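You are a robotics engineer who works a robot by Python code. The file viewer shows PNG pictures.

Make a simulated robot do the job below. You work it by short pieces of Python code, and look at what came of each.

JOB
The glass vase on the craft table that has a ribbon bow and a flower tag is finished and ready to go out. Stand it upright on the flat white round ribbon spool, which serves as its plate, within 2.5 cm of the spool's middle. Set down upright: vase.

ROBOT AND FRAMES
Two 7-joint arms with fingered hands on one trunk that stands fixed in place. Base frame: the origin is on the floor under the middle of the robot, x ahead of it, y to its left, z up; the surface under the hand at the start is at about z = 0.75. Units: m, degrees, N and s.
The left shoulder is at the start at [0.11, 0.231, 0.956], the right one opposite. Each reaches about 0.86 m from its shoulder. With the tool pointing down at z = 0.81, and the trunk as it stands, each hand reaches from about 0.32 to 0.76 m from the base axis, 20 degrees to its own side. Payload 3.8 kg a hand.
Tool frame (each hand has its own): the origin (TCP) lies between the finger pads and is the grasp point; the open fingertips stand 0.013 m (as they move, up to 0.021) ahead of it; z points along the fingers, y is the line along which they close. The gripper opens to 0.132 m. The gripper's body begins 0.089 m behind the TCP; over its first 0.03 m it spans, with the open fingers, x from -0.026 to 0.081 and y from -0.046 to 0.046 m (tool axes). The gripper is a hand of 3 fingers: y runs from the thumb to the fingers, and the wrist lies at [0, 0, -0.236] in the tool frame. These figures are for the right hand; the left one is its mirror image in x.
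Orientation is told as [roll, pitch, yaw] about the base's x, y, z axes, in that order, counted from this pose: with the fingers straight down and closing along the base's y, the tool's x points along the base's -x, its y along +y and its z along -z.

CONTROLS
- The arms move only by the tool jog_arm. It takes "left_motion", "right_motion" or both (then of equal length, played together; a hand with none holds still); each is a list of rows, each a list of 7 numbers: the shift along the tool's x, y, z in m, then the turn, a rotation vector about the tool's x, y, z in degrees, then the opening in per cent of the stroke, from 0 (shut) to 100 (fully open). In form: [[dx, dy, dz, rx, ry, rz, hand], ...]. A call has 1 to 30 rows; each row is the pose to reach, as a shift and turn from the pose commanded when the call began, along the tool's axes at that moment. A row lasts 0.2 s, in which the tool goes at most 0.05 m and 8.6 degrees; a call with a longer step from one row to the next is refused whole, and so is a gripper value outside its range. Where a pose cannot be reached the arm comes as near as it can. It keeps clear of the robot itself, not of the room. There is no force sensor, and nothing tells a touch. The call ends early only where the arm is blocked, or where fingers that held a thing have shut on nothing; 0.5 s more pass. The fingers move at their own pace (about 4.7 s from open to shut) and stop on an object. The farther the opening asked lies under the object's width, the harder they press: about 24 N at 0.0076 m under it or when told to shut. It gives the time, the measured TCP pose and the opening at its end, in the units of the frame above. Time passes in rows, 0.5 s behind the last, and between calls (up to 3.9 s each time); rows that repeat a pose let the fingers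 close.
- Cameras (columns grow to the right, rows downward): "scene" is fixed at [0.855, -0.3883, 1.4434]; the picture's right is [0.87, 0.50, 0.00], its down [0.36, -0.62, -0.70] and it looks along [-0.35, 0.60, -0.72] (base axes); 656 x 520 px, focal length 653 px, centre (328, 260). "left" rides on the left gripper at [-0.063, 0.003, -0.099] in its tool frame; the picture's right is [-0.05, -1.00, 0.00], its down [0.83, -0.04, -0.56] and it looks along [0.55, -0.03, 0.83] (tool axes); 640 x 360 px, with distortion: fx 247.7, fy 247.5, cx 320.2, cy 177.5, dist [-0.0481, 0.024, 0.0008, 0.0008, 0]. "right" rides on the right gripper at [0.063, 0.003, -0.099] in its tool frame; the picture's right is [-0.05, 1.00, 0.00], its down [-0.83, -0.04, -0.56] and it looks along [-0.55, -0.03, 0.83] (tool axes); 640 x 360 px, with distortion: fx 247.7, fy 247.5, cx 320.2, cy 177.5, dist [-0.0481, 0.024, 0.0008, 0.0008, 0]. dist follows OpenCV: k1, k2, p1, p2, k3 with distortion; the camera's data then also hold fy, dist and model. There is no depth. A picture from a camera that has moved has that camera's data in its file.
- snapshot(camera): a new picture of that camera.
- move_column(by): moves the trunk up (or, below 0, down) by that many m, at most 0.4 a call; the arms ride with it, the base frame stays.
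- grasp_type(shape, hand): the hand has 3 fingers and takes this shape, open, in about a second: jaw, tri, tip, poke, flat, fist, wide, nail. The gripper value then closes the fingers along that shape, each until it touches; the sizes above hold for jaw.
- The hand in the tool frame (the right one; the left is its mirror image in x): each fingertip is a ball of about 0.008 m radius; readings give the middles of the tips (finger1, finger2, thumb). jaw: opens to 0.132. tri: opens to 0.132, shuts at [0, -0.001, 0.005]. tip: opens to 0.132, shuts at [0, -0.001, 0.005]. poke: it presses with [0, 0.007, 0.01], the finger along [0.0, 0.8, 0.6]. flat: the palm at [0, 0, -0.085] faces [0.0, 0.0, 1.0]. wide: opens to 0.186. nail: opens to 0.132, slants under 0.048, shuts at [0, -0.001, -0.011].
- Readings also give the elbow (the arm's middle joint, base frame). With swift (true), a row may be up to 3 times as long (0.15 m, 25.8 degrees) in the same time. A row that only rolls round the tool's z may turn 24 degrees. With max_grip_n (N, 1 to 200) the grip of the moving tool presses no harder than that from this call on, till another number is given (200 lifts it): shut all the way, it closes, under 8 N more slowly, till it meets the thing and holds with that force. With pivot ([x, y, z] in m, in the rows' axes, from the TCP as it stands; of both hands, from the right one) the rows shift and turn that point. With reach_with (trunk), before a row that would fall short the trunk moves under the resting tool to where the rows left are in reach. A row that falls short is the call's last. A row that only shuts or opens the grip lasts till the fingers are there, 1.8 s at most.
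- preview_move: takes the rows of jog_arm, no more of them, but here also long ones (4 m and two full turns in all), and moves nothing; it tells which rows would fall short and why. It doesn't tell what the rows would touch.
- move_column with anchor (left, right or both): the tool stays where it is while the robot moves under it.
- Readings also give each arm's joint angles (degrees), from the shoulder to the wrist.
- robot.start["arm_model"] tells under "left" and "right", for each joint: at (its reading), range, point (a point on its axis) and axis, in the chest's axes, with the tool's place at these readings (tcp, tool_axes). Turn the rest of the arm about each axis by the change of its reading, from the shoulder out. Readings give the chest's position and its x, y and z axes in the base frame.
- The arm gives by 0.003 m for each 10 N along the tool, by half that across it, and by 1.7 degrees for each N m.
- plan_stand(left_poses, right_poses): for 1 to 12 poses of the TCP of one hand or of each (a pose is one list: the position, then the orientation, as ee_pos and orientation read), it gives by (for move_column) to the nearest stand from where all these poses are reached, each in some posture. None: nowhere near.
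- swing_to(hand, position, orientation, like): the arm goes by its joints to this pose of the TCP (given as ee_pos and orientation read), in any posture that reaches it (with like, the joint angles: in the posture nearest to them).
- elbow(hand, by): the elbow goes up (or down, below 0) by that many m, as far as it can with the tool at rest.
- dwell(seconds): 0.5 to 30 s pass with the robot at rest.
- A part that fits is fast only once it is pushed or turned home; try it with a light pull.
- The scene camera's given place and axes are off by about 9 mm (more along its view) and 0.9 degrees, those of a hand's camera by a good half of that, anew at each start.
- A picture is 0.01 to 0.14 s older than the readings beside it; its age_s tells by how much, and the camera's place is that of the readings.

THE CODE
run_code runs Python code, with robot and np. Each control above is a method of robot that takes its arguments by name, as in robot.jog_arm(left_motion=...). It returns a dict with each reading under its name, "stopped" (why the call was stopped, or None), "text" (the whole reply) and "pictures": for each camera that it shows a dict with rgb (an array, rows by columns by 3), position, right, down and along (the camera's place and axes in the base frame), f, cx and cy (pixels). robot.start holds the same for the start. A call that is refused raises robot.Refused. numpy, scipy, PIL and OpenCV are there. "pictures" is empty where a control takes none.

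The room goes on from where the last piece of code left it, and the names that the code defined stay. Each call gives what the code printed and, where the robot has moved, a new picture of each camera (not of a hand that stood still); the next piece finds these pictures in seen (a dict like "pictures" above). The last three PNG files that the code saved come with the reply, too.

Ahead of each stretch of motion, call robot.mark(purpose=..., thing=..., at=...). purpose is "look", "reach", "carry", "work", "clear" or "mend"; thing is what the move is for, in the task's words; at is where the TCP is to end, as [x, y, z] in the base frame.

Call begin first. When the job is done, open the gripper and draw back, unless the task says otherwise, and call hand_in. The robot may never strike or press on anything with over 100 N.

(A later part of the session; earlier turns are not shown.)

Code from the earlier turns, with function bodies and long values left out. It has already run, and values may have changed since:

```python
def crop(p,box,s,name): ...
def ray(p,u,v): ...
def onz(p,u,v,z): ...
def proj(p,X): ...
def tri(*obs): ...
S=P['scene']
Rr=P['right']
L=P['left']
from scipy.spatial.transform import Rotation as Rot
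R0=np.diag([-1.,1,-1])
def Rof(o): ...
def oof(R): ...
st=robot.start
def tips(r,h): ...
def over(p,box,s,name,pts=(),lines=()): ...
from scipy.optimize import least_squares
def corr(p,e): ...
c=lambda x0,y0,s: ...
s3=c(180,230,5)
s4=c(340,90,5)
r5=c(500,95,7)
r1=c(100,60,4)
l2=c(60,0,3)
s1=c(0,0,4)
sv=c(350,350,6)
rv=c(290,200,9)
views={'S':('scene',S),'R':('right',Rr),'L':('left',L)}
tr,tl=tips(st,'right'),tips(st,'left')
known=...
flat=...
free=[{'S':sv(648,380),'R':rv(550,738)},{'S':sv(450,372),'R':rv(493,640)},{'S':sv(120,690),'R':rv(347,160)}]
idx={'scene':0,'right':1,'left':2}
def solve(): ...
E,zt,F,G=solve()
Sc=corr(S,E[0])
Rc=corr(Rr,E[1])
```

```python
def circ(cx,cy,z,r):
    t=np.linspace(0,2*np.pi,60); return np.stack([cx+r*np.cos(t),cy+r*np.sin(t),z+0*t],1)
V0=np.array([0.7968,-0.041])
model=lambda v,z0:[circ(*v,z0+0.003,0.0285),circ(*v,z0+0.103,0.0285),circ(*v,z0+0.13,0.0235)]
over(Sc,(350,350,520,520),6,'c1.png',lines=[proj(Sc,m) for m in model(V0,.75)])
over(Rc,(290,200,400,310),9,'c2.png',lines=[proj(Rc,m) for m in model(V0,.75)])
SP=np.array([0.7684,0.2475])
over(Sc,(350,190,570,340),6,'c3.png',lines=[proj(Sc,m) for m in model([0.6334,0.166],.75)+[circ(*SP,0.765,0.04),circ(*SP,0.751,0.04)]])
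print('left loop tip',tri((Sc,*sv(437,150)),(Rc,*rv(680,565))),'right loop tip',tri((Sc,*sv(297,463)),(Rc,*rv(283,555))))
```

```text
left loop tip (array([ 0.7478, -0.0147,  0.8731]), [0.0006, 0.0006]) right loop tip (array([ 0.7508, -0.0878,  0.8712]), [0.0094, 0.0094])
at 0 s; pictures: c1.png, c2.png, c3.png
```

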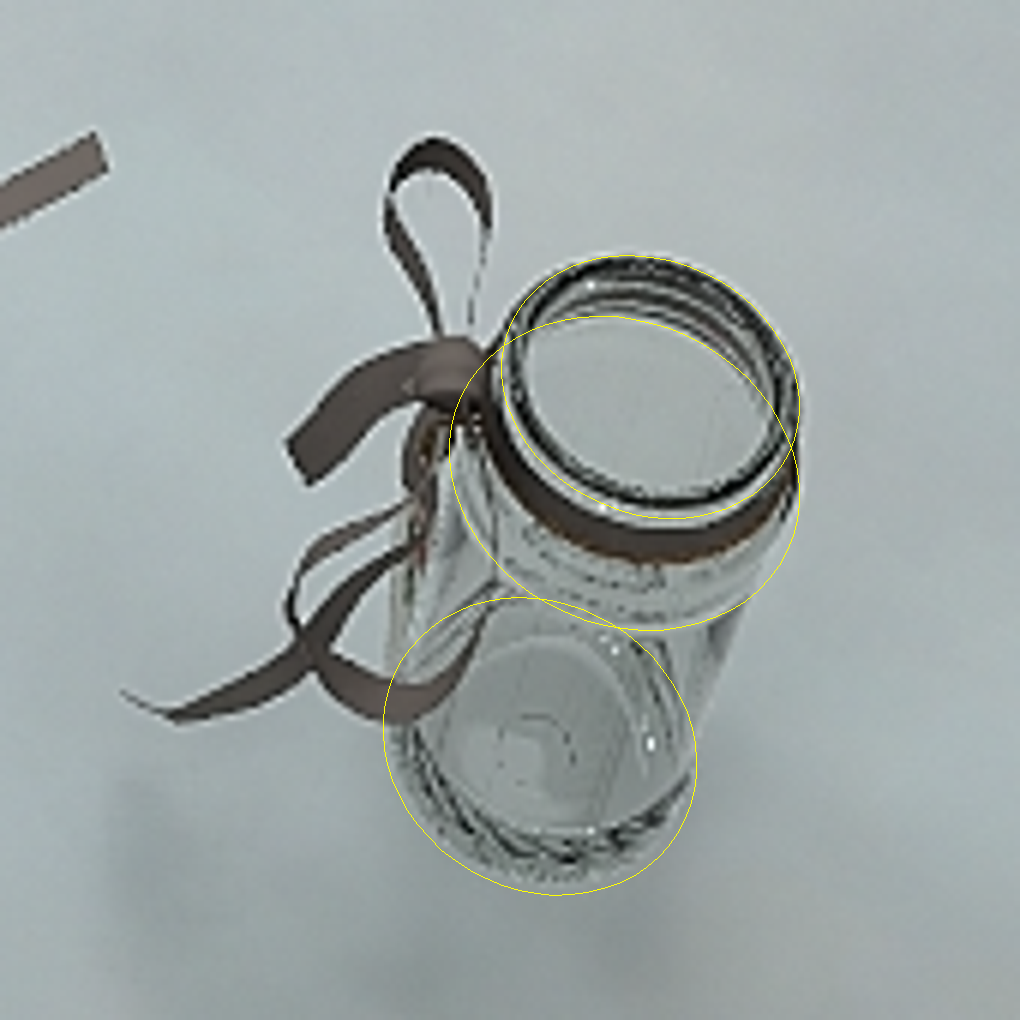

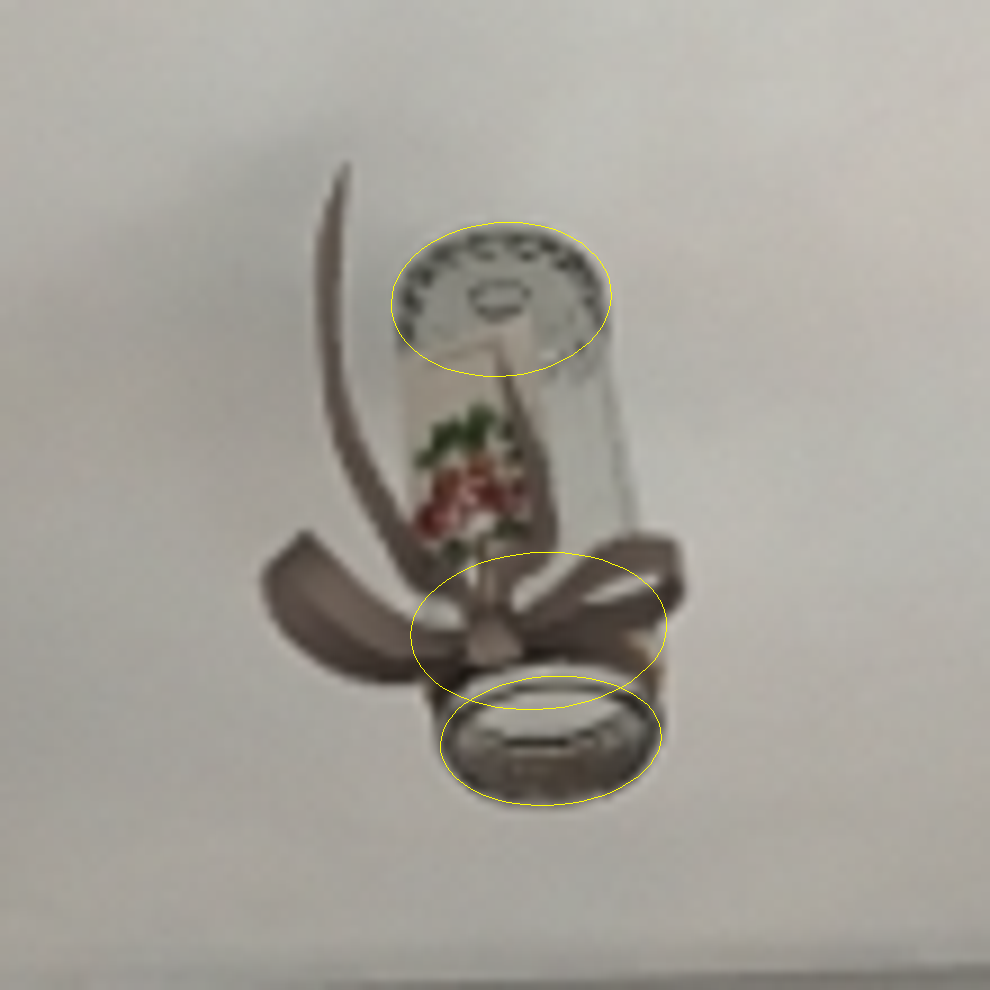

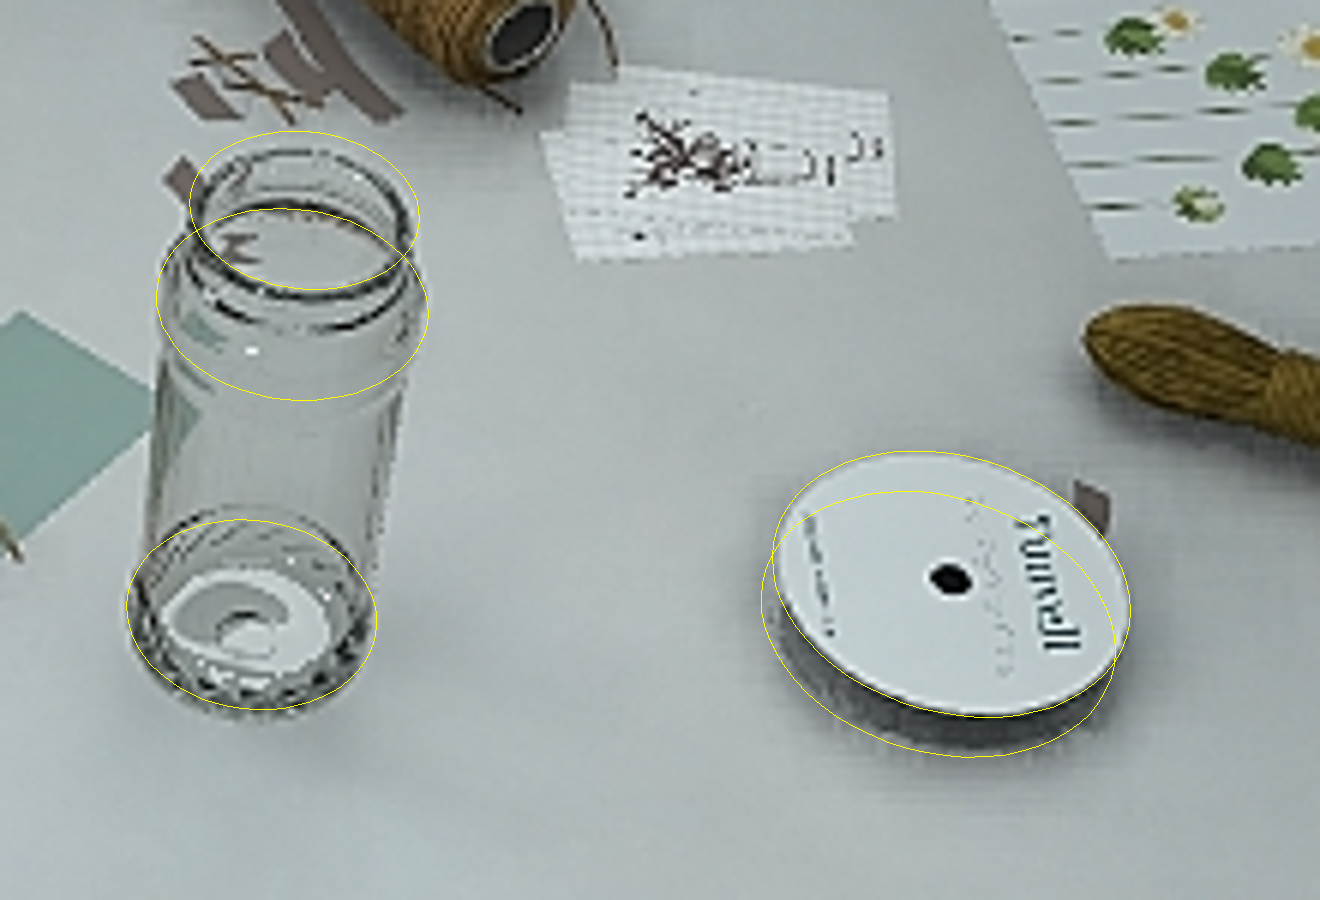

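```python
def epi(pa,uv,pb,z0=0.74,z1=0.92): return proj(pb,[onz(pa,*uv,z) for z in np.linspace(z0,z1,10)])
ls=[epi(Rc,rv(*q),Sc) for q in [(347,160),(497,340),(305,532),(263,585),(680,565),(330,400)]]
over(Sc,(350,350,520,520),6,'c1.png',lines=ls,pts=np.vstack(ls))
for pitch in (-25,-30,-35,-40,-45,-50,-55):
    out=[]
    for yaw in (-30,-20,-10,0,10,20,30):
        r=robot.plan_stand(left_poses=[[0.797,-0.041,0.855,0,pitch,yaw],[0.79,-0.035,0.89,0,pitch,yaw]]); out.append(r['by'])
    print(pitch,out)
print('right')
for pitch in (-25,-30,-35,-40,-45,-50,-55):
    print(pitch,robot.plan_stand(right_poses=[[0.797,-0.041,0.855,0,pitch,20]])['by'],robot.plan_stand(right_poses=[[0.768,0.249,0.87,0,pitch,38]])['by'])
```

```text
-25 [None, None, None, None, None, None, None]
-30 [None, None, None, None, None, None, None]
-35 [None, None, None, None, None, None, None]
-40 [None, None, None, None, None, None, None]
-45 [0.0, 0.0, 0.0, 0.0, None, None, None]
-50 [0.0, 0.0, 0.0, 0.0, -0.1, None, None]
-55 [-0.1, -0.1, -0.1, -0.1, -0.1, None, None]
right
-25 None None
-30 None None
-35 0.0 None
-40 0.0 None
-45 0.0 None
-50 -0.1 None
-55 -0.1 None
at 0 s; pictures: scene, c1.png
```

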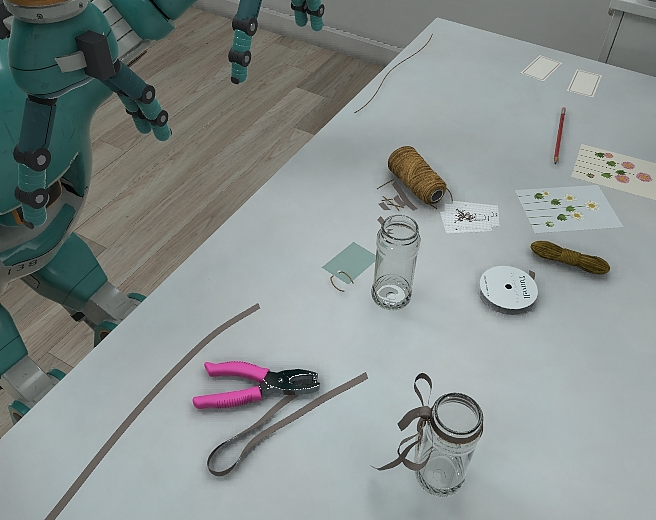

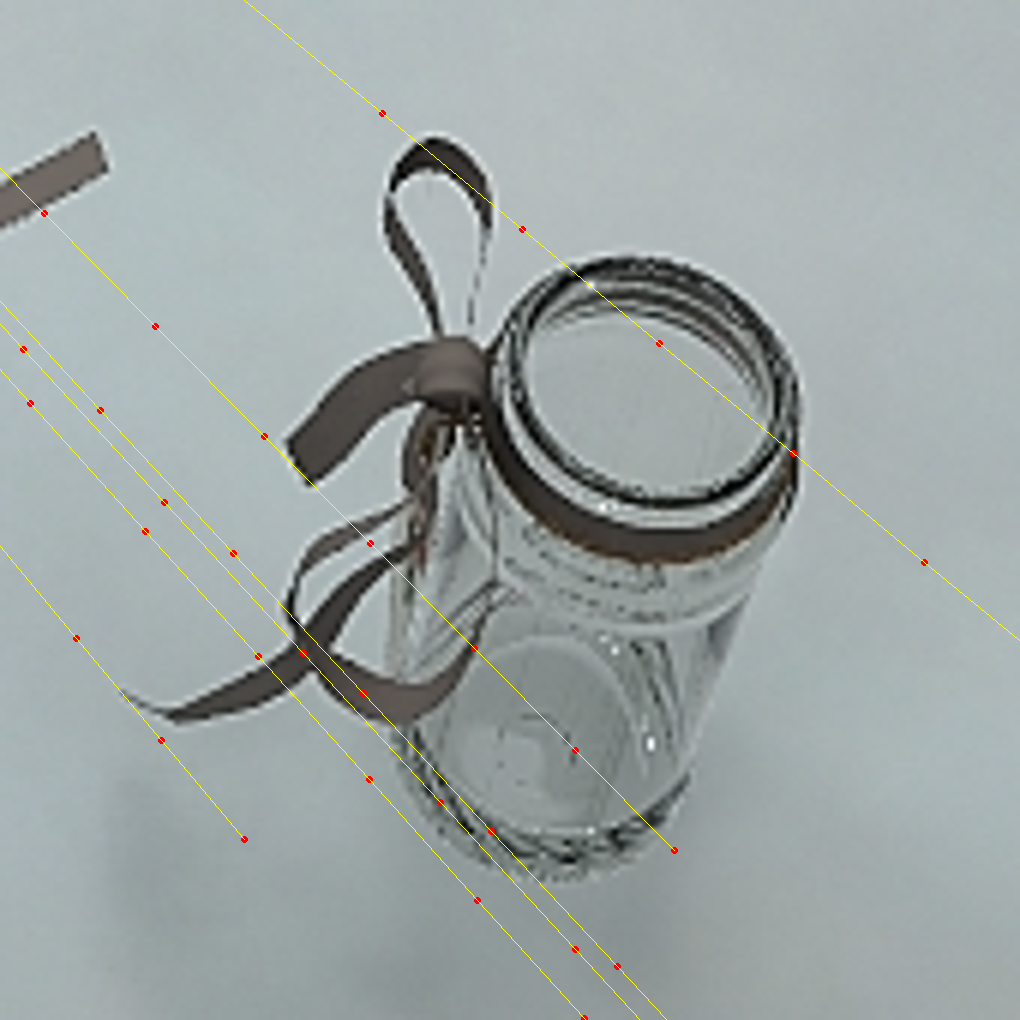

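```python
for a,b in [((360,700),(283,560)),((400,715),(263,585)),((320,665),(305,532)),((297,463),(497,340)),((310,650),(330,400))]:
    X,e=tri((Sc,*sv(*a)),(Rc,*rv(*b)));d=X[:2]-V0
    print(X,e,'az',np.degrees(np.arctan2(d[1],d[0]))%360,'r',np.linalg.norm(d))
from scipy.spatial.transform import Slerp
def rows_from(p0,Rm0,poses):
    out=[]
    for p,R,g in poses:
        out.append([*(Rm0.T@(np.array(p)-p0)),*Rot.from_matrix(Rm0.T@R).as_rotvec(degrees=True),float(g)])
    return [[float(x) for x in r] for r in out]
def ease(n): t=np.arange(1,n+1)/n; return t*t*(3-2*t)
def bez(pts,s):
    pts=[np.array(p,float) for p in pts]
    while len(pts)>1: pts=[a*(1-s)+b*s for a,b in zip(pts[:-1],pts[1:])]
    return pts[0]
def path(pts,Ra,Rb,ga,gb,n):
    sl=Slerp([0,1],Rot.from_matrix([Ra,Rb]))
    return [(bez(pts,s),sl(s).as_matrix(),ga+(gb-ga)*s) for s in ease(n)]
def steps(rows):
    a=np.vstack([np.zeros(7),rows]);d=np.diff(a,axis=0);return np.linalg.norm(d[:,:3],axis=1).max(),np.linalg.norm(d[:,3:6],axis=1).max()
p0=np.array(st['left_ee_pos']);Rs=Rof(st['left_orientation'])
for pitch,yaw in [(-45,0),(-42,0),(-45,5),(-40,-5),(-45,-10)]:
    Rg=Rof([0,pitch,yaw]);pg=np.array([*V0,0.845]);pre=pg-0.09*Rg[:,2]+[0,0,0.015]
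    po=path([p0,[0.55,0.08,1.05],pre-0.07*Rg[:,2],pre],Rs,Rg,100,62,18)+path([pre,pg],Rg,Rg,62,62,4)+[(pg+[0,0,0.04],Rg,40),(np.array([0.79,0.1,0.90]),Rg,40),(np.array([0.768,0.249,0.89]),Rg,40),(np.array([0.768,0.249,0.858]),Rg,40)]
    rows=rows_from(p0,Rs,po)
    print(pitch,yaw,steps(rows[:18]),robot.preview_move(left_motion=rows)['text'])
```

```text
[ 0.7764 -0.0969  0.8468] [0.0002, 0.0002] az 249.95108356646568 r 0.059506050112572574
[ 0.7826 -0.0997  0.8499] [0.0023, 0.0023] az 256.4009447582738 r 0.06039312874822763
[ 0.7684 -0.0927  0.845 ] [0.001, 0.001] az 241.21899461267571 r 0.05898686294421834
[ 0.7438 -0.0472  0.8146] [0.0004, 0.0004] az 186.6721999971994 r 0.053361409276742246
[ 0.7608 -0.0824  0.8177] [0.0036, 0.0036] az 228.99091309842984 r 0.05486310235486136
-45 0 (np.float64(0.03907974443370336), np.float64(3.734602869884175)) every row is in reach
left fingertips at the last pose, as now bent (base frame): [[0.78, 0.322, 0.864], [0.763, 0.322, 0.847], [0.77, 0.173, 0.856]]
-42 0 (np.float64(0.03937074519446311), np.float64(3.4856344411751183)) every row is in reach
left fingertips at the last pose, as now bent (base frame): [[0.78, 0.322, 0.863], [0.762, 0.322, 0.847], [0.77, 0.173, 0.856]]
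-45 5 (np.float64(0.03974909950832399), np.float64(3.754655788643891)) every row is in reach
left fingertips at the last pose, as now bent (base frame): [[0.773, 0.323, 0.864], [0.756, 0.322, 0.847], [0.777, 0.174, 0.856]]
-40 -5 (np.float64(0.03905590572268256), np.float64(3.346409719587922)) every row is in reach
left fingertips at the last pose, as now bent (base frame): [[0.786, 0.321, 0.862], [0.768, 0.323, 0.847], [0.763, 0.173, 0.856]]
-45 -10 (np.float64(0.037973312769497024), np.float64(3.82443792594662)) every row is in reach
left fingertips at the last pose, as now bent (base frame): [[0.792, 0.319, 0.864], [0.775, 0.322, 0.847], [0.757, 0.174, 0.856]]
at 0 s; pictures: scene
```

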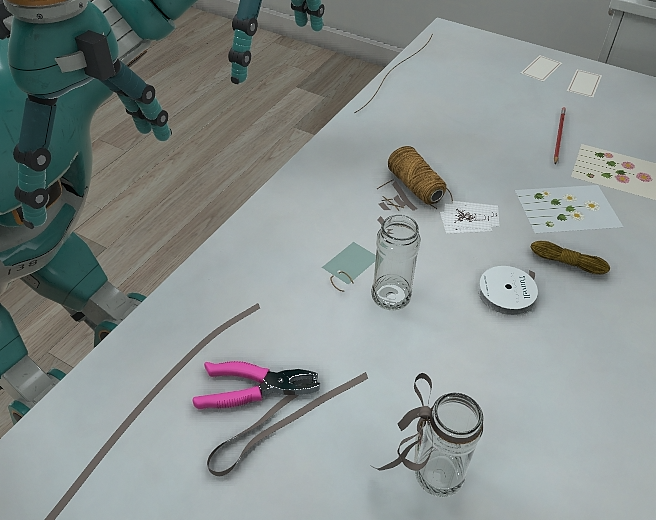

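```python
for yaw in (-10,0,10,15,20,25):
    for pitch in (-30,-35,-40,-45,-50):
        Rg=Rof([0,pitch,yaw]);pg=np.array([*V0,0.85]);pre=pg-0.09*Rg[:,2]
        po=path([p0,[0.55,0.08,1.05],pre-0.07*Rg[:,2],pre],Rs,Rg,100,62,8)+[(pg,Rg,62),(pg+[0,0,0.02],Rg,40)]
        t=robot.preview_move(left_motion=rows_from(p0,Rs,po))['text']
        print(yaw,pitch,t.split('\n')[0][:260])
        if t.startswith('every'): break
# finger joints of the open right hand from the scene picture (pin faces)
Rh=Rof(st['right_orientation']);ph=np.array(st['right_ee_pos'])
def onx(p,uv,ph,Rh,x):
    o,d=ray(p,*uv);o=Rh.T@(o-ph);d=Rh.T@d;return o+d*(x-o[0])/d[0]
for n,uv,x in [('f k1',s1(596,378),-0.025),('f k2',s1(651,474),-0.0235),('t k1',s1(165,641),-0.013),('t k2',s1(158,795),-0.012),('t base',s1(170,395),0)]:
    print(n,onx(Sc,uv,ph,Rh,x))
```

```text
-10 -30 left hand would fall short: row 9, 10 (row 9: the arm is stretched; short by 0.016 m and 0.0 degrees; no clear posture reaches the last pose from here; it does with the tool turned by [-3.0, -15.0, 0.0] degrees about the base axes; with reach_with the robot lo
-10 -35 every row is in reach
0 -30 left hand would fall short: row 9, 10 (row 9: the arm is stretched; short by 0.043 m and 0.0 degrees; no clear posture reaches the last pose from here; it does with the tool turned by [0.0, -30.0, 0.0] degrees about the base axes; with reach_with the robot loo
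0 -35 every row is in reach
10 -30 left hand would fall short: row 6, 7, 8, 9, 10 (row 6: the arm is stretched; short by 0.013 m and 1.0 degrees; no clear posture reaches the last pose from here; it does with the tool turned by [5.0, -30.0, 0.0] degrees about the base axes; with reach_with the 
10 -35 left hand would fall short: row 9, 10 (row 9: the arm is stretched; short by 0.023 m and 0.0 degrees; no clear posture reaches the last pose from here; it does with the tool turned by [-7.0, -12.0, -6.0] degrees about the base axes; with reach_with the robot l
10 -40 every row is in reach
15 -30 left hand would fall short: row 6, 7, 8, 9, 10 (row 6: the arm is stretched; short by 0.035 m and 4.0 degrees; no clear posture reaches the last pose from here; it does with the tool turned by [-12.0, -25.0, -11.0] degrees about the base axes; with reach_with 
15 -35 left hand would fall short: row 9, 10 (row 9: the arm is stretched; short by 0.056 m and 0.0 degrees; no clear posture reaches the last pose from here; it does with the tool turned by [-24.0, -6.0, -17.0] degrees about the base axes; with reach_with the robot 
15 -40 left hand would fall short: row 9, 10 (row 9: the arm is stretched; short by 0.006 m and 0.0 degrees; no clear posture reaches the last pose from here; it does with the tool turned by [-5.0, -12.0, -7.0] degrees about the base axes; with reach_with the robot l
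15 -45 every row is in reach
20 -30 left hand would fall short: row 6, 7, 8, 9, 10 (row 6: the arm is stretched; short by 0.052 m and 5.0 degrees; no clear posture reaches the last pose from here; it does with the tool turned by [-10.0, -26.0, -11.0] degrees about the base axes; with reach_with 
20 -35 left hand would fall short: row 6, 7, 8, 9, 10 (row 6: the arm is stretched; short by 0.009 m and 1.0 degrees; no clear posture reaches the last pose from here; it does with the tool turned by [-23.0, -8.0, -17.0] degrees about the base axes; with reach_with t
20 -40 left hand would fall short: row 9, 10 (row 9: the arm would meet the other arm; short by 0.056 m and 0.0 degrees; no clear posture reaches the last pose from here; it does with the tool turned by [-22.0, -8.0, -19.0] degrees about the base axes; with reach_wit
20 -45 left hand would fall short: row 10 (row 10: the arm is stretched; short by 0.021 m and 0.0 degrees; no clear posture reaches the last pose from here; it does with the tool turned by [-3.0, -13.0, -7.0] degrees about the base axes; with reach_with the robot loo
20 -50 every row is in reach
25 -30 left hand would fall short: row 5, 6, 7, 8, 9, 10 (row 5: the arm is stretched; short by 0.012 m and 1.0 degrees; no clear posture reaches the last pose from here; it does with the tool turned by [-8.0, -27.0, -11.0] degrees about the base axes; with reach_wit
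25 -35 left hand would fall short: row 6, 7, 8, 9, 10 (row 6: the arm is stretched; short by 0.035 m and 4.0 degrees; no clear posture reaches the last pose from here; it does with the tool turned by [-22.0, -10.0, -17.0] degrees about the base axes; with reach_with 
25 -40 left hand would fall short: row 6, 7, 8, 9, 10 (row 6: the arm would meet the other arm; short by 0.007 m and 1.0 degrees; no clear posture reaches the last pose from here; it does with the tool turned by [-21.0, -10.0, -19.0] degrees about the base axes; with
25 -45 left hand would fall short: row 7, 8, 9, 10 (row 7: the arm would meet the other arm; short by 0.029 m and 6.0 degrees; no clear posture reaches the last pose from here; it does with the tool turned by [-19.0, -9.0, -21.0] degrees about the base axes; with rea
25 -50 left hand would fall short: row 9, 10 (row 9: the arm is stretched; short by 0.01 m and 0.0 degrees; no clear posture reaches the last pose from here; it does with the tool turned by [-2.0, -13.0, -8.0] degrees about the base axes; with reach_with the robot lo
f k1 [-0.025   0.0555 -0.0519]
f k2 [-0.0235  0.0674 -0.0192]
t k1 [-0.013  -0.0588 -0.0495]
t k2 [-0.012  -0.072  -0.0185]
t base [ 0.     -0.031  -0.0863]
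at 0 s; pictures: scene
```

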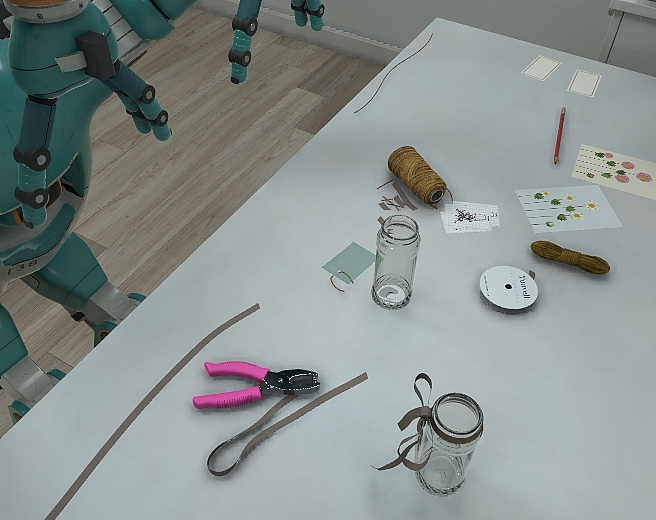

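```python
Rg=Rof([0,-40,6]);pg=np.array([*V0,0.847]);pre=pg+np.array([-0.045,-0.004,0.085])
po=path([p0,[0.55,0.13,1.05],pre+[-0.06,0.0,0.06],pre],Rs,Rg,100,62,18)
rows=rows_from(p0,Rs,po);print(steps(rows))
t=robot.preview_move(left_motion=rows_from(p0,Rs,po+[(pg+[-0.01,0,0.04],Rg,62),(pg,Rg,62)]))['text'];print(t)
if t.startswith('every'):
    robot.mark(purpose='reach',thing='glass vase with ribbon bow and flower tag',at=[float(x) for x in pg])
    r=robot.jog_arm(left_motion=rows);print(r['text'])
    pc,Rcmd=pre.copy(),Rg.copy()
```

```text
(np.float64(0.04094952174697832), np.float64(3.3529170735137668))
every row is in reach
left fingertips at the last pose, as now bent (base frame): [[0.8, 0.033, 0.852], [0.782, 0.031, 0.836], [0.806, -0.116, 0.845]]
time: 3.9
left_ee_pos: [0.7513, -0.0447, 0.9327]
left_orientation: [0.0, -39.6, 5.7]
left_opening: 0.0803
left_shape: jaw
left_fingertips: [[-0.012, 0.0476, 0.0056], [0.0123, 0.047, 0.0042], [0.0008, -0.0493, 0.0043]]
left_joint angles: [150.8, 24.7, -95.6, 47.5, -95.3, 74.4, -27.6]
left_elbow: [0.4028, 0.1602, 1.0771]
right_ee_pos: [0.431, -0.084, 1.057]
right_orientation: [0.0, 0.1, 0.1]
right_opening: 0.1321
right_shape: jaw
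right_fingertips: [[0.0124, 0.074, 0.0048], [-0.0119, 0.0743, 0.0049], [0.0005, -0.0748, 0.0035]]
right_joint angles: [161.4, 57.2, -72.4, 87.8, 127.6, -115.1, -13.4]
right_elbow: [0.3483, -0.336, 1.1469]
left joints allow a turn about the tool's z of: [140.0, -200.0]
trunk travel left (down, up): [-0.233, 0.248]
chest position: [0.0664, 0.0009, 0.941]
chest axes: [[0.8068, 0.0, -0.5908], [0.0, 1.0, 0.0], [0.5908, 0.0, 0.8068]]
at 4 s; pictures: scene, left
```

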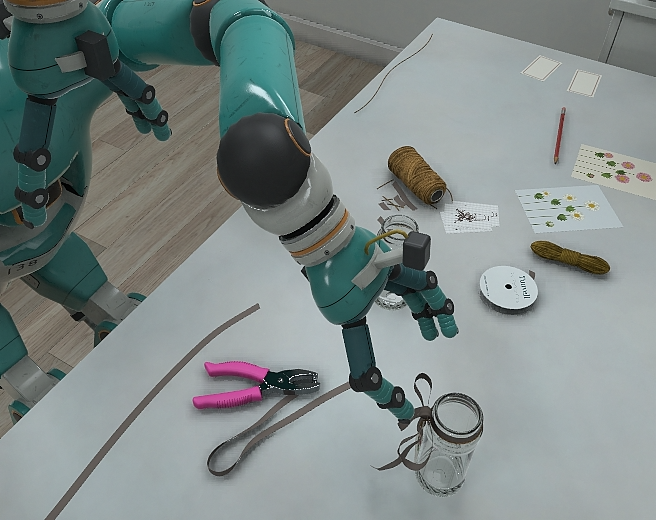

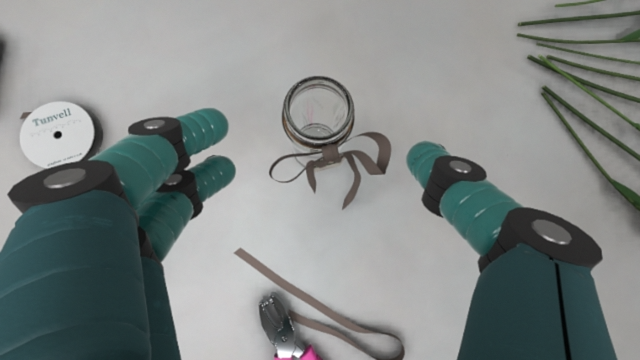

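```python
r1_=r;S1=seen['scene'];L1=seen['left']
L1c=corr(L1,E[2]);S1c=corr(S1,E[0])
model=lambda v,z0:[circ(*v,z0+0.003,0.027),circ(*v,z0+0.105,0.027),circ(*v,z0+0.13,0.023)]
over(L1c,(170,60,470,260),5,'c1.png',pts=proj(L1c,tips(r,'left')),lines=[proj(L1c,m) for m in model(V0,.75)])
over(L1c,(0,80,130,190),8,'c2.png',pts=proj(L1c,[*SP,0.765]),lines=[proj(L1c,circ(*SP,0.765,0.039))])
over(S1c,(320,260,510,450),6,'c3.png',pts=proj(S1c,tips(r,'left')))
```

```text
at 4 s; pictures: c1.png, c2.png, c3.png
```

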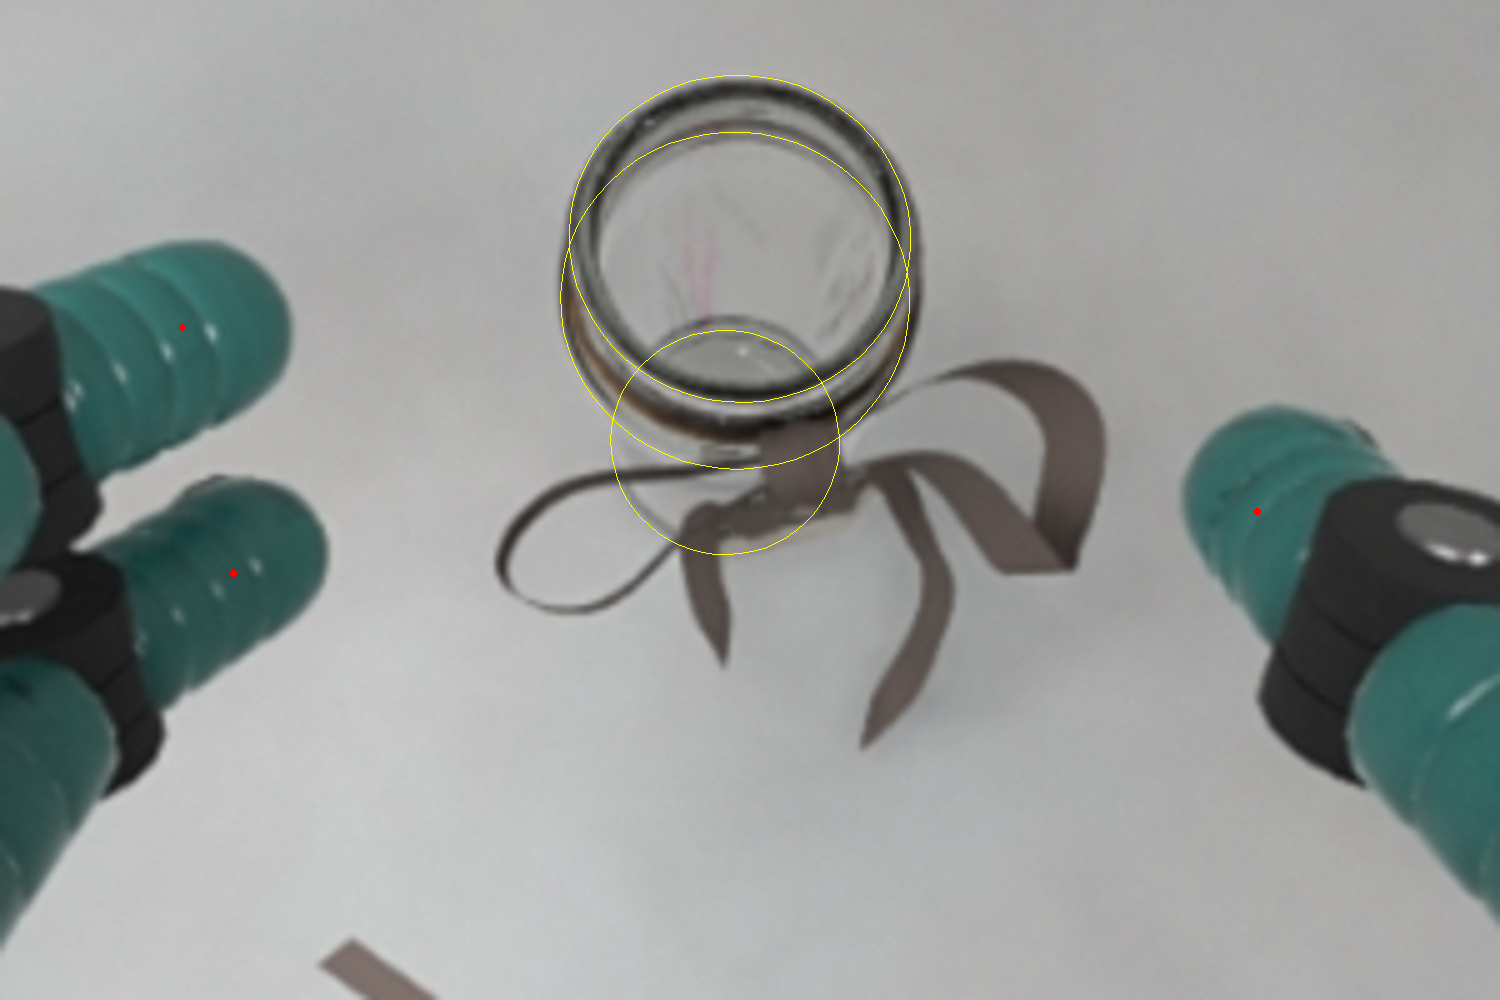

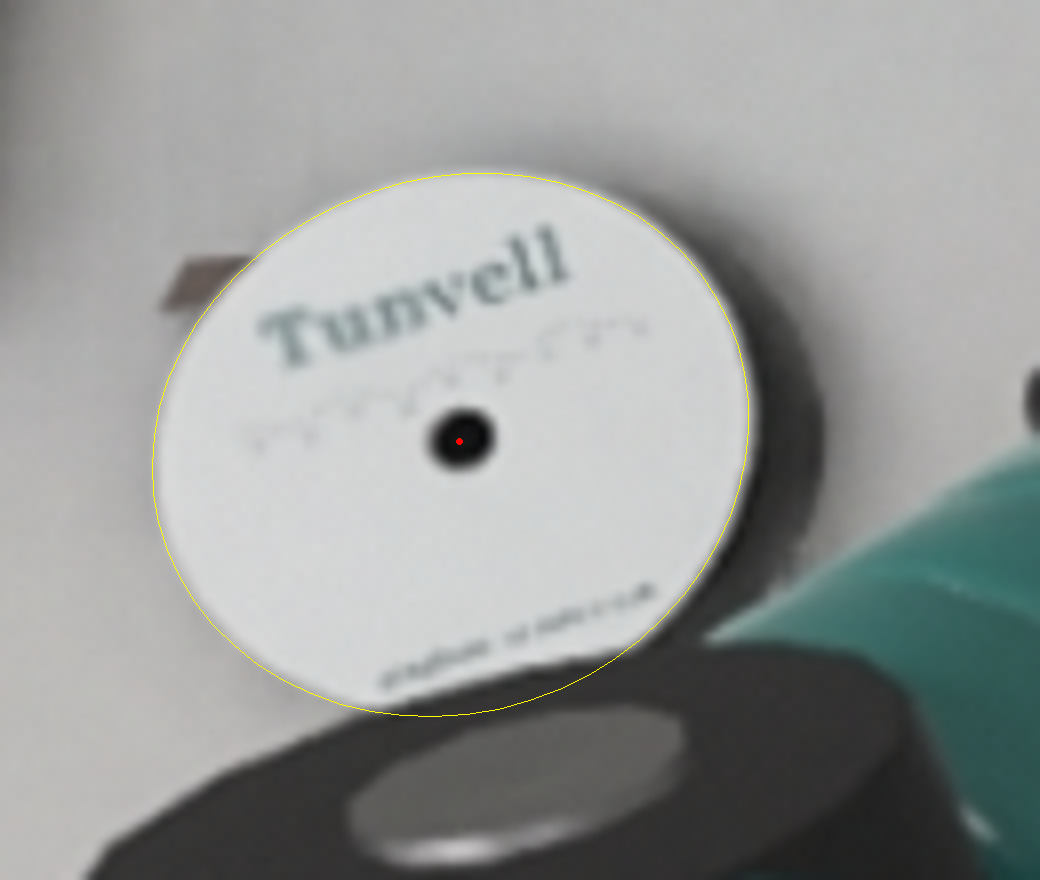

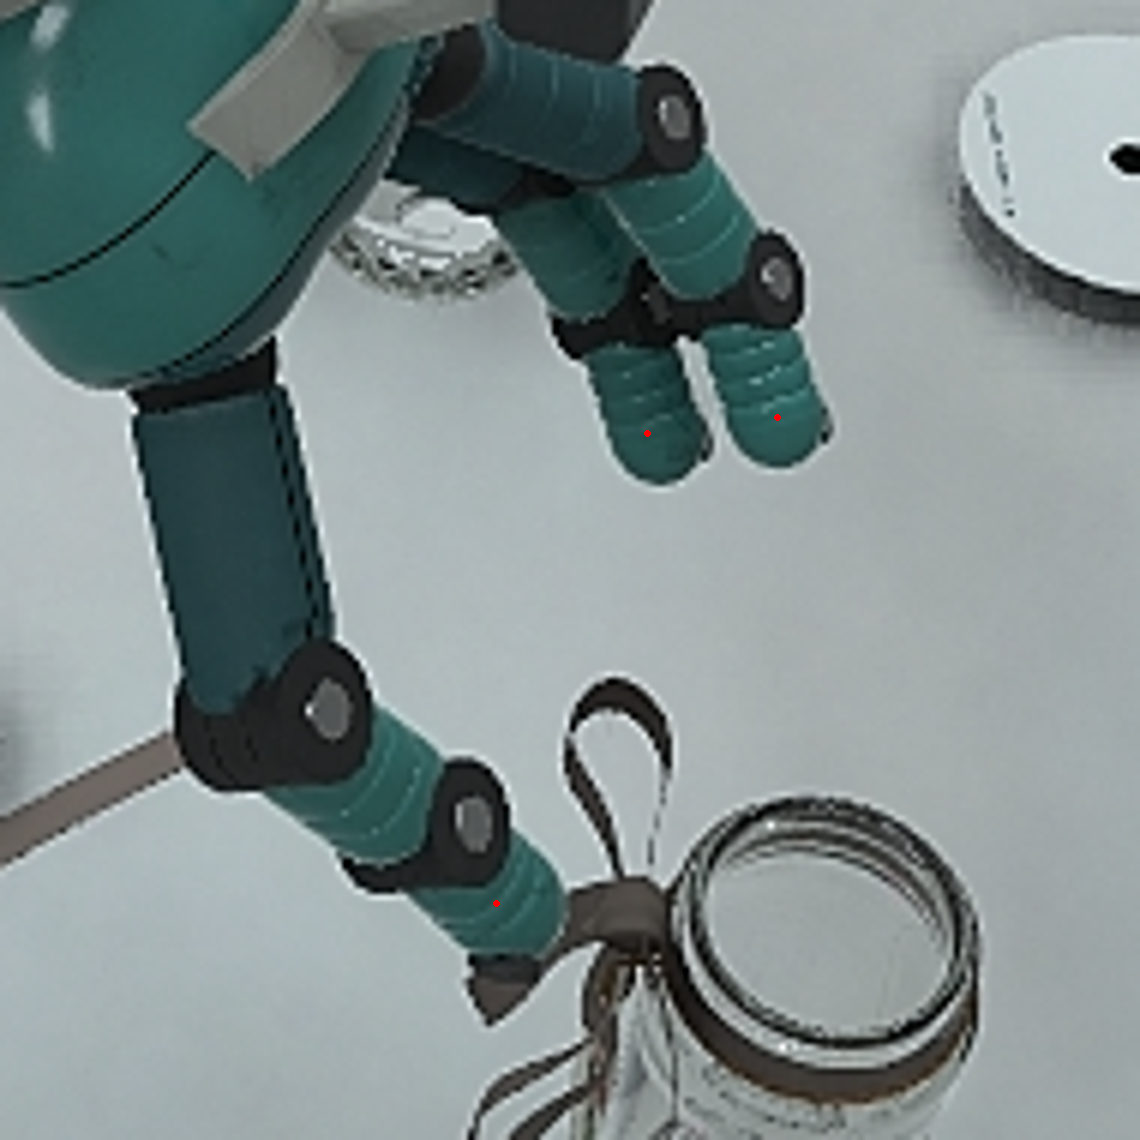

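```python
la=c(170,60,5);lb=c(0,80,8);sb=c(320,260,6)
views['L1']=('left',L1)
t1=tips(r,'left')
known+=[('S',t1[0],sb(779,418),1.),('S',t1[1],sb(657,436),1.),('S',t1[2],sb(510,908),1.),('L1',t1[0],la(203,328),2.),('L1',t1[1],la(252,553),2.),('L1',t1[2],la(1268,492),2.)]
flat[2]['L1']=la(319,964);flat[3]['L1']=la(352,938)
free[0]['L1']=la(743,236);free[2]['L1']=la(862,749)
free.append({'S':(350+792/5,190+483/5),'L1':lb(461,439)})
E,zt,F,G=solve();print(E,zt,G)
Sc=corr(S,E[0]);Rc=corr(Rr,E[1]);L1c=corr(L1,E[2])
for a,b in [((400,705),(1075,440)),((320,665),(1070,565)),((470,645),(1000,372)),((495,560),(920,388)),((437,150),(505,570))]:
    X,e=tri((Sc,*sv(*a)),(L1c,*la(*b)));print(X,e,X[:2]-G[0][:2])
Rh=Rof(r['left_orientation']);ph=np.array(r['left_ee_pos'])
for n,uv,x in [('f k1',sb(676,117),-0.025),('f k2',sb(776,279),-0.0235),('t k1',sb(330,710),-0.013),('t k2',sb(474,821),-0.012)]:
    print(n,onx(Sc,uv,ph,Rh,x))
```

```text
rms 0.5263646237327751 max 1.6224047315942585
[[-0.0067  0.0034  0.0142 -0.0131  0.002  -0.0189]
 [ 0.0031 -0.0001 -0.0046 -0.0011  0.0008 -0.0025]
 [-0.0001  0.0049  0.0092 -0.0023  0.004   0.0051]] 0.750683529792777 [[ 0.7958 -0.0408  0.8804]
 [ 0.7671 -0.053   0.8754]
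 [ 0.7287 -0.0794  0.7704]
 [ 0.7681  0.246   0.7672]]
[ 0.782  -0.0965  0.8515] [0.0002, 0.0002] [-0.0138 -0.0557]
[ 0.7652 -0.0972  0.8498] [0.0028, 0.0028] [-0.0306 -0.0564]
[ 0.7887 -0.0831  0.8558] [0.0015, 0.0015] [-0.0071 -0.0423]
[ 0.785  -0.07    0.8584] [0.0001, 0.0001] [-0.0108 -0.0292]
[ 0.7473 -0.0151  0.8747] [0.0001, 0.0001] [-0.0485  0.0257]
f k1 [-0.025   0.0534 -0.0524]
f k2 [-0.0235  0.0525 -0.0188]
t k1 [-0.013  -0.0623 -0.0523]
t k2 [-0.012  -0.0541 -0.0193]
at 4 s; pictures: none, as the robot has not moved
```

```python
V0=G[0][:2].copy();SP=G[3][:2].copy()
def poly(ps,n=8): 
    ps=np.array(ps,float);return np.vstack([np.linspace(a,b,n) for a,b in zip(ps[:-1],ps[1:])])
bowR=poly([[-.027,-.014,.872],[-.0108,-.0292,.8584],[-.0071,-.0423,.8558],[-.0138,-.0557,.8515],[-.029,-.054,.847],[-.025,-.03,.86]])+[*V0,0]
bowL=poly([[-.029,-.008,.875],[-.033,.015,.875],[-.04,.026,.875],[-.0485,.0257,.875],[-.05,.012,.874]])+[*V0,0]
def Rgr(psi,th,ro): return (Rot.from_euler('z',psi,degrees=True)*Rot.from_euler('x',-ro,degrees=True)*Rot.from_euler('y',-th,degrees=True)).as_matrix()@R0
def hand(p,R,w):
    k2=0.043+(w-0.035)*0.8;k1=0.052+(w-0.035)*0.3
    f=[poly([[x,w,.006],[x,k2,-.018],[x,k1-.002,-.052],[x,.031,-.086]]) for x in(-.012,.012)]+[poly([[0,-w,.006],[0,-k2,-.018],[0,-k1-.005,-.052],[0,-.031,-.086]])]
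    return p+np.vstack(f)@R.T
from scipy.spatial.distance import cdist
for psi,th,ro in [(6,40,0),(10,40,3),(15,40,6),(15,38,7),(18,40,7),(20,42,7),(20,40,9)]:
    R=Rgr(psi,th,ro);zm=0.8545-0.035*np.sin(np.radians(ro));p=np.array([*V0,zm])-0.006*R[:,2]
    H=hand(p,R,0.035)
    res=[]
    for ex in (0,0.005,0.01,0.015):
        po=[(p+[-0.015,0,0.045],R,62),(p,R,62),(p+[ex*.88,-ex*.47,0.01],R,62)]
        res.append(robot.preview_move(left_motion=rows_from(pc,Rcmd,po))['text'][:5])
    print(psi,th,ro,p,round(cdist(H,bowR).min(),4),round(cdist(H,bowL).min(),4),res)
```

```text
6 40 0 [ 0.7919 -0.0412  0.8591] 0.0081 0.0163 ['every', 'every', 'every', 'every']
10 40 3 [ 0.7919 -0.0412  0.8573] 0.0102 0.0148 ['every', 'every', 'every', 'every']
15 40 6 [ 0.7919 -0.0413  0.8554] 0.013 0.013 ['every', 'every', 'every', 'every']
15 38 7 [ 0.792  -0.0412  0.8549] 0.0133 0.0137 ['every', 'every', 'every', 'left ']
18 40 7 [ 0.7919 -0.0415  0.8548] 0.0145 0.0116 ['every', 'every', 'every', 'left ']
20 42 7 [ 0.7918 -0.0417  0.8547] 0.0151 0.011 ['every', 'every', 'every', 'left ']
20 40 9 [ 0.7919 -0.0414  0.8536] 0.0155 0.0126 ['every', 'every', 'every', 'left ']
at 4 s; pictures: scene
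```

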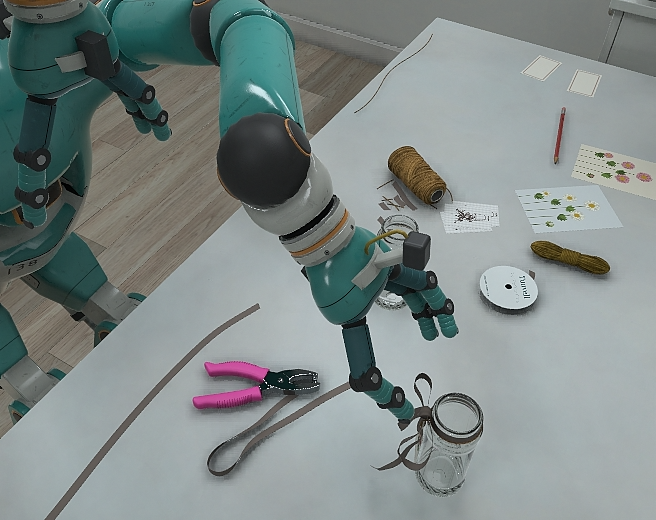

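```python
Rg=Rgr(15,39,6.5);pg=np.array([*V0,0.850])-0.006*Rg[:,2]
po=path([pc,pg+[-0.004,0,0.05],pg],Rcmd,Rg,62,62,9)
bow=np.vstack([bowR,bowL])
for p,R,g in po:
    H=hand(p,R,0.048);low=H[H[:,2]<0.89]
    print(p,round(cdist(H,bow).min(),4),None if not len(low) else round(np.linalg.norm(low[:,:2]-V0,axis=1).min(),4))
rows=rows_from(pc,Rcmd,po)
t=robot.preview_move(left_motion=rows)['text'];print(t)
if t.startswith('every'):
    robot.mark(purpose='reach',thing='glass vase with ribbon bow and flower tag',at=[float(x) for x in pg])
    r=robot.jog_arm(left_motion=rows);print(r['text']);print(pg,oof(Rg))
    pc,Rcmd=pg.copy(),Rg.copy()
```

```text
[ 0.7542 -0.0447  0.9301] 0.0462 None
[ 0.7604 -0.0441  0.9247] 0.0408 None
[ 0.7684 -0.0433  0.9163] 0.0328 None
[ 0.7764 -0.0425  0.9052] 0.025 None
[ 0.783  -0.0419  0.8924] 0.0217 0.0517
[ 0.7877 -0.0415  0.879 ] 0.0208 0.0473
[ 0.7904 -0.0413  0.8669] 0.0203 0.0475
[ 0.7917 -0.0413  0.858 ] 0.0181 0.0476
[ 0.792  -0.0413  0.8546] 0.0171 0.0477
every row is in reach
left fingertips at the last pose, as now bent (base frame): [[0.79, 0.008, 0.854], [0.773, 0.001, 0.839], [0.806, -0.089, 0.858]]
time: 6.1
left_ee_pos: [0.7912, -0.0418, 0.8559]
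left_orientation: [-8.6, -38.6, 20.4]
left_opening: 0.0804
left_shape: jaw
left_fingertips: [[-0.0117, 0.0485, 0.0041], [0.012, 0.0491, 0.0045], [-0.0002, -0.0498, 0.0046]]
left_joint angles: [142.5, 18.0, -96.9, 34.8, -97.6, 67.8, -20.7]
left_elbow: [0.4117, 0.1344, 1.0194]
right_ee_pos: [0.431, -0.084, 1.0571]
right_orientation: [0.0, 0.1, 0.1]
right_opening: 0.1321
right_shape: jaw
right_fingertips: [[0.0124, 0.074, 0.0048], [-0.0119, 0.0743, 0.0049], [0.0005, -0.0748, 0.0035]]
right_joint angles: [161.4, 57.2, -72.4, 87.8, 127.6, -115.1, -13.4]
right_elbow: [0.3483, -0.336, 1.1469]
left joints allow a turn about the tool's z of: [150.0, -190.0]
trunk travel left (down, up): [-0.233, 0.248]
chest position: [0.0664, 0.0009, 0.941]
chest axes: [[0.8068, 0.0001, -0.5908], [0.0, 1.0, 0.0001], [0.5908, 0.0, 0.8068]]
[ 0.792  -0.0413  0.8546] [ -8.3406 -38.7024  20.2377]
at 6 s; pictures: scene, left
```

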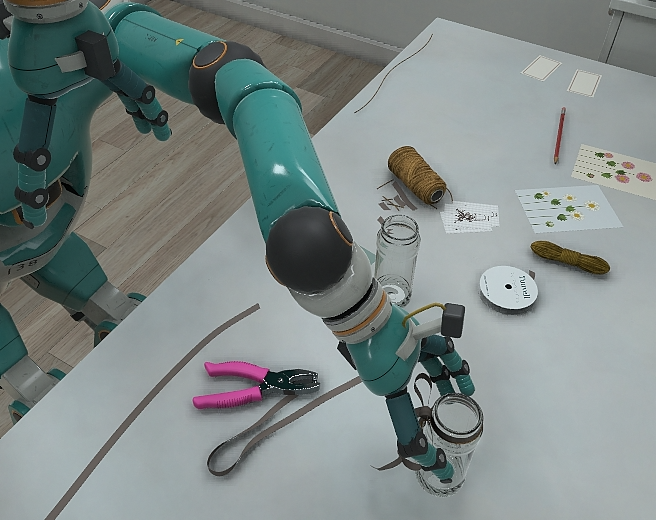

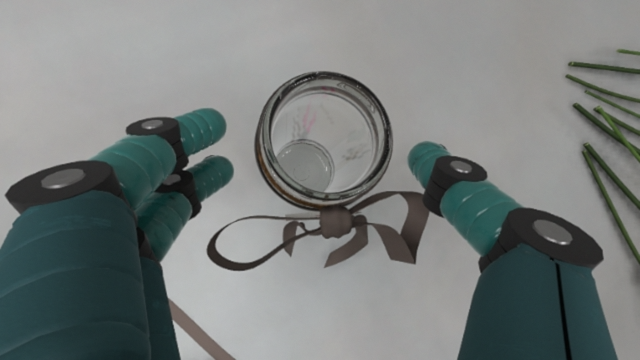

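```python
r2_=r;L2=seen['left'];S2=seen['scene'];L2c=corr(L2,E[2]);S2c=corr(S2,E[0])
t2=tips(r,'left');print(t2,t2[:,:2]-V0)
over(L2c,(170,50,470,290),5,'c1.png',pts=list(proj(L2c,t2))+list(proj(L2c,[*V0,0.851])),lines=[proj(L2c,m) for m in model(V0,.7505)])
over(S2c,(350,330,520,520),6,'c2.png',pts=proj(S2c,t2))
```

```text
[[ 0.7899  0.0082  0.8544]
 [ 0.7726  0.0024  0.8392]
 [ 0.8071 -0.0892  0.8583]] [[-0.0059  0.049 ]
 [-0.0231  0.0432]
 [ 0.0113 -0.0484]]
at 6 s; pictures: c1.png, c2.png
```

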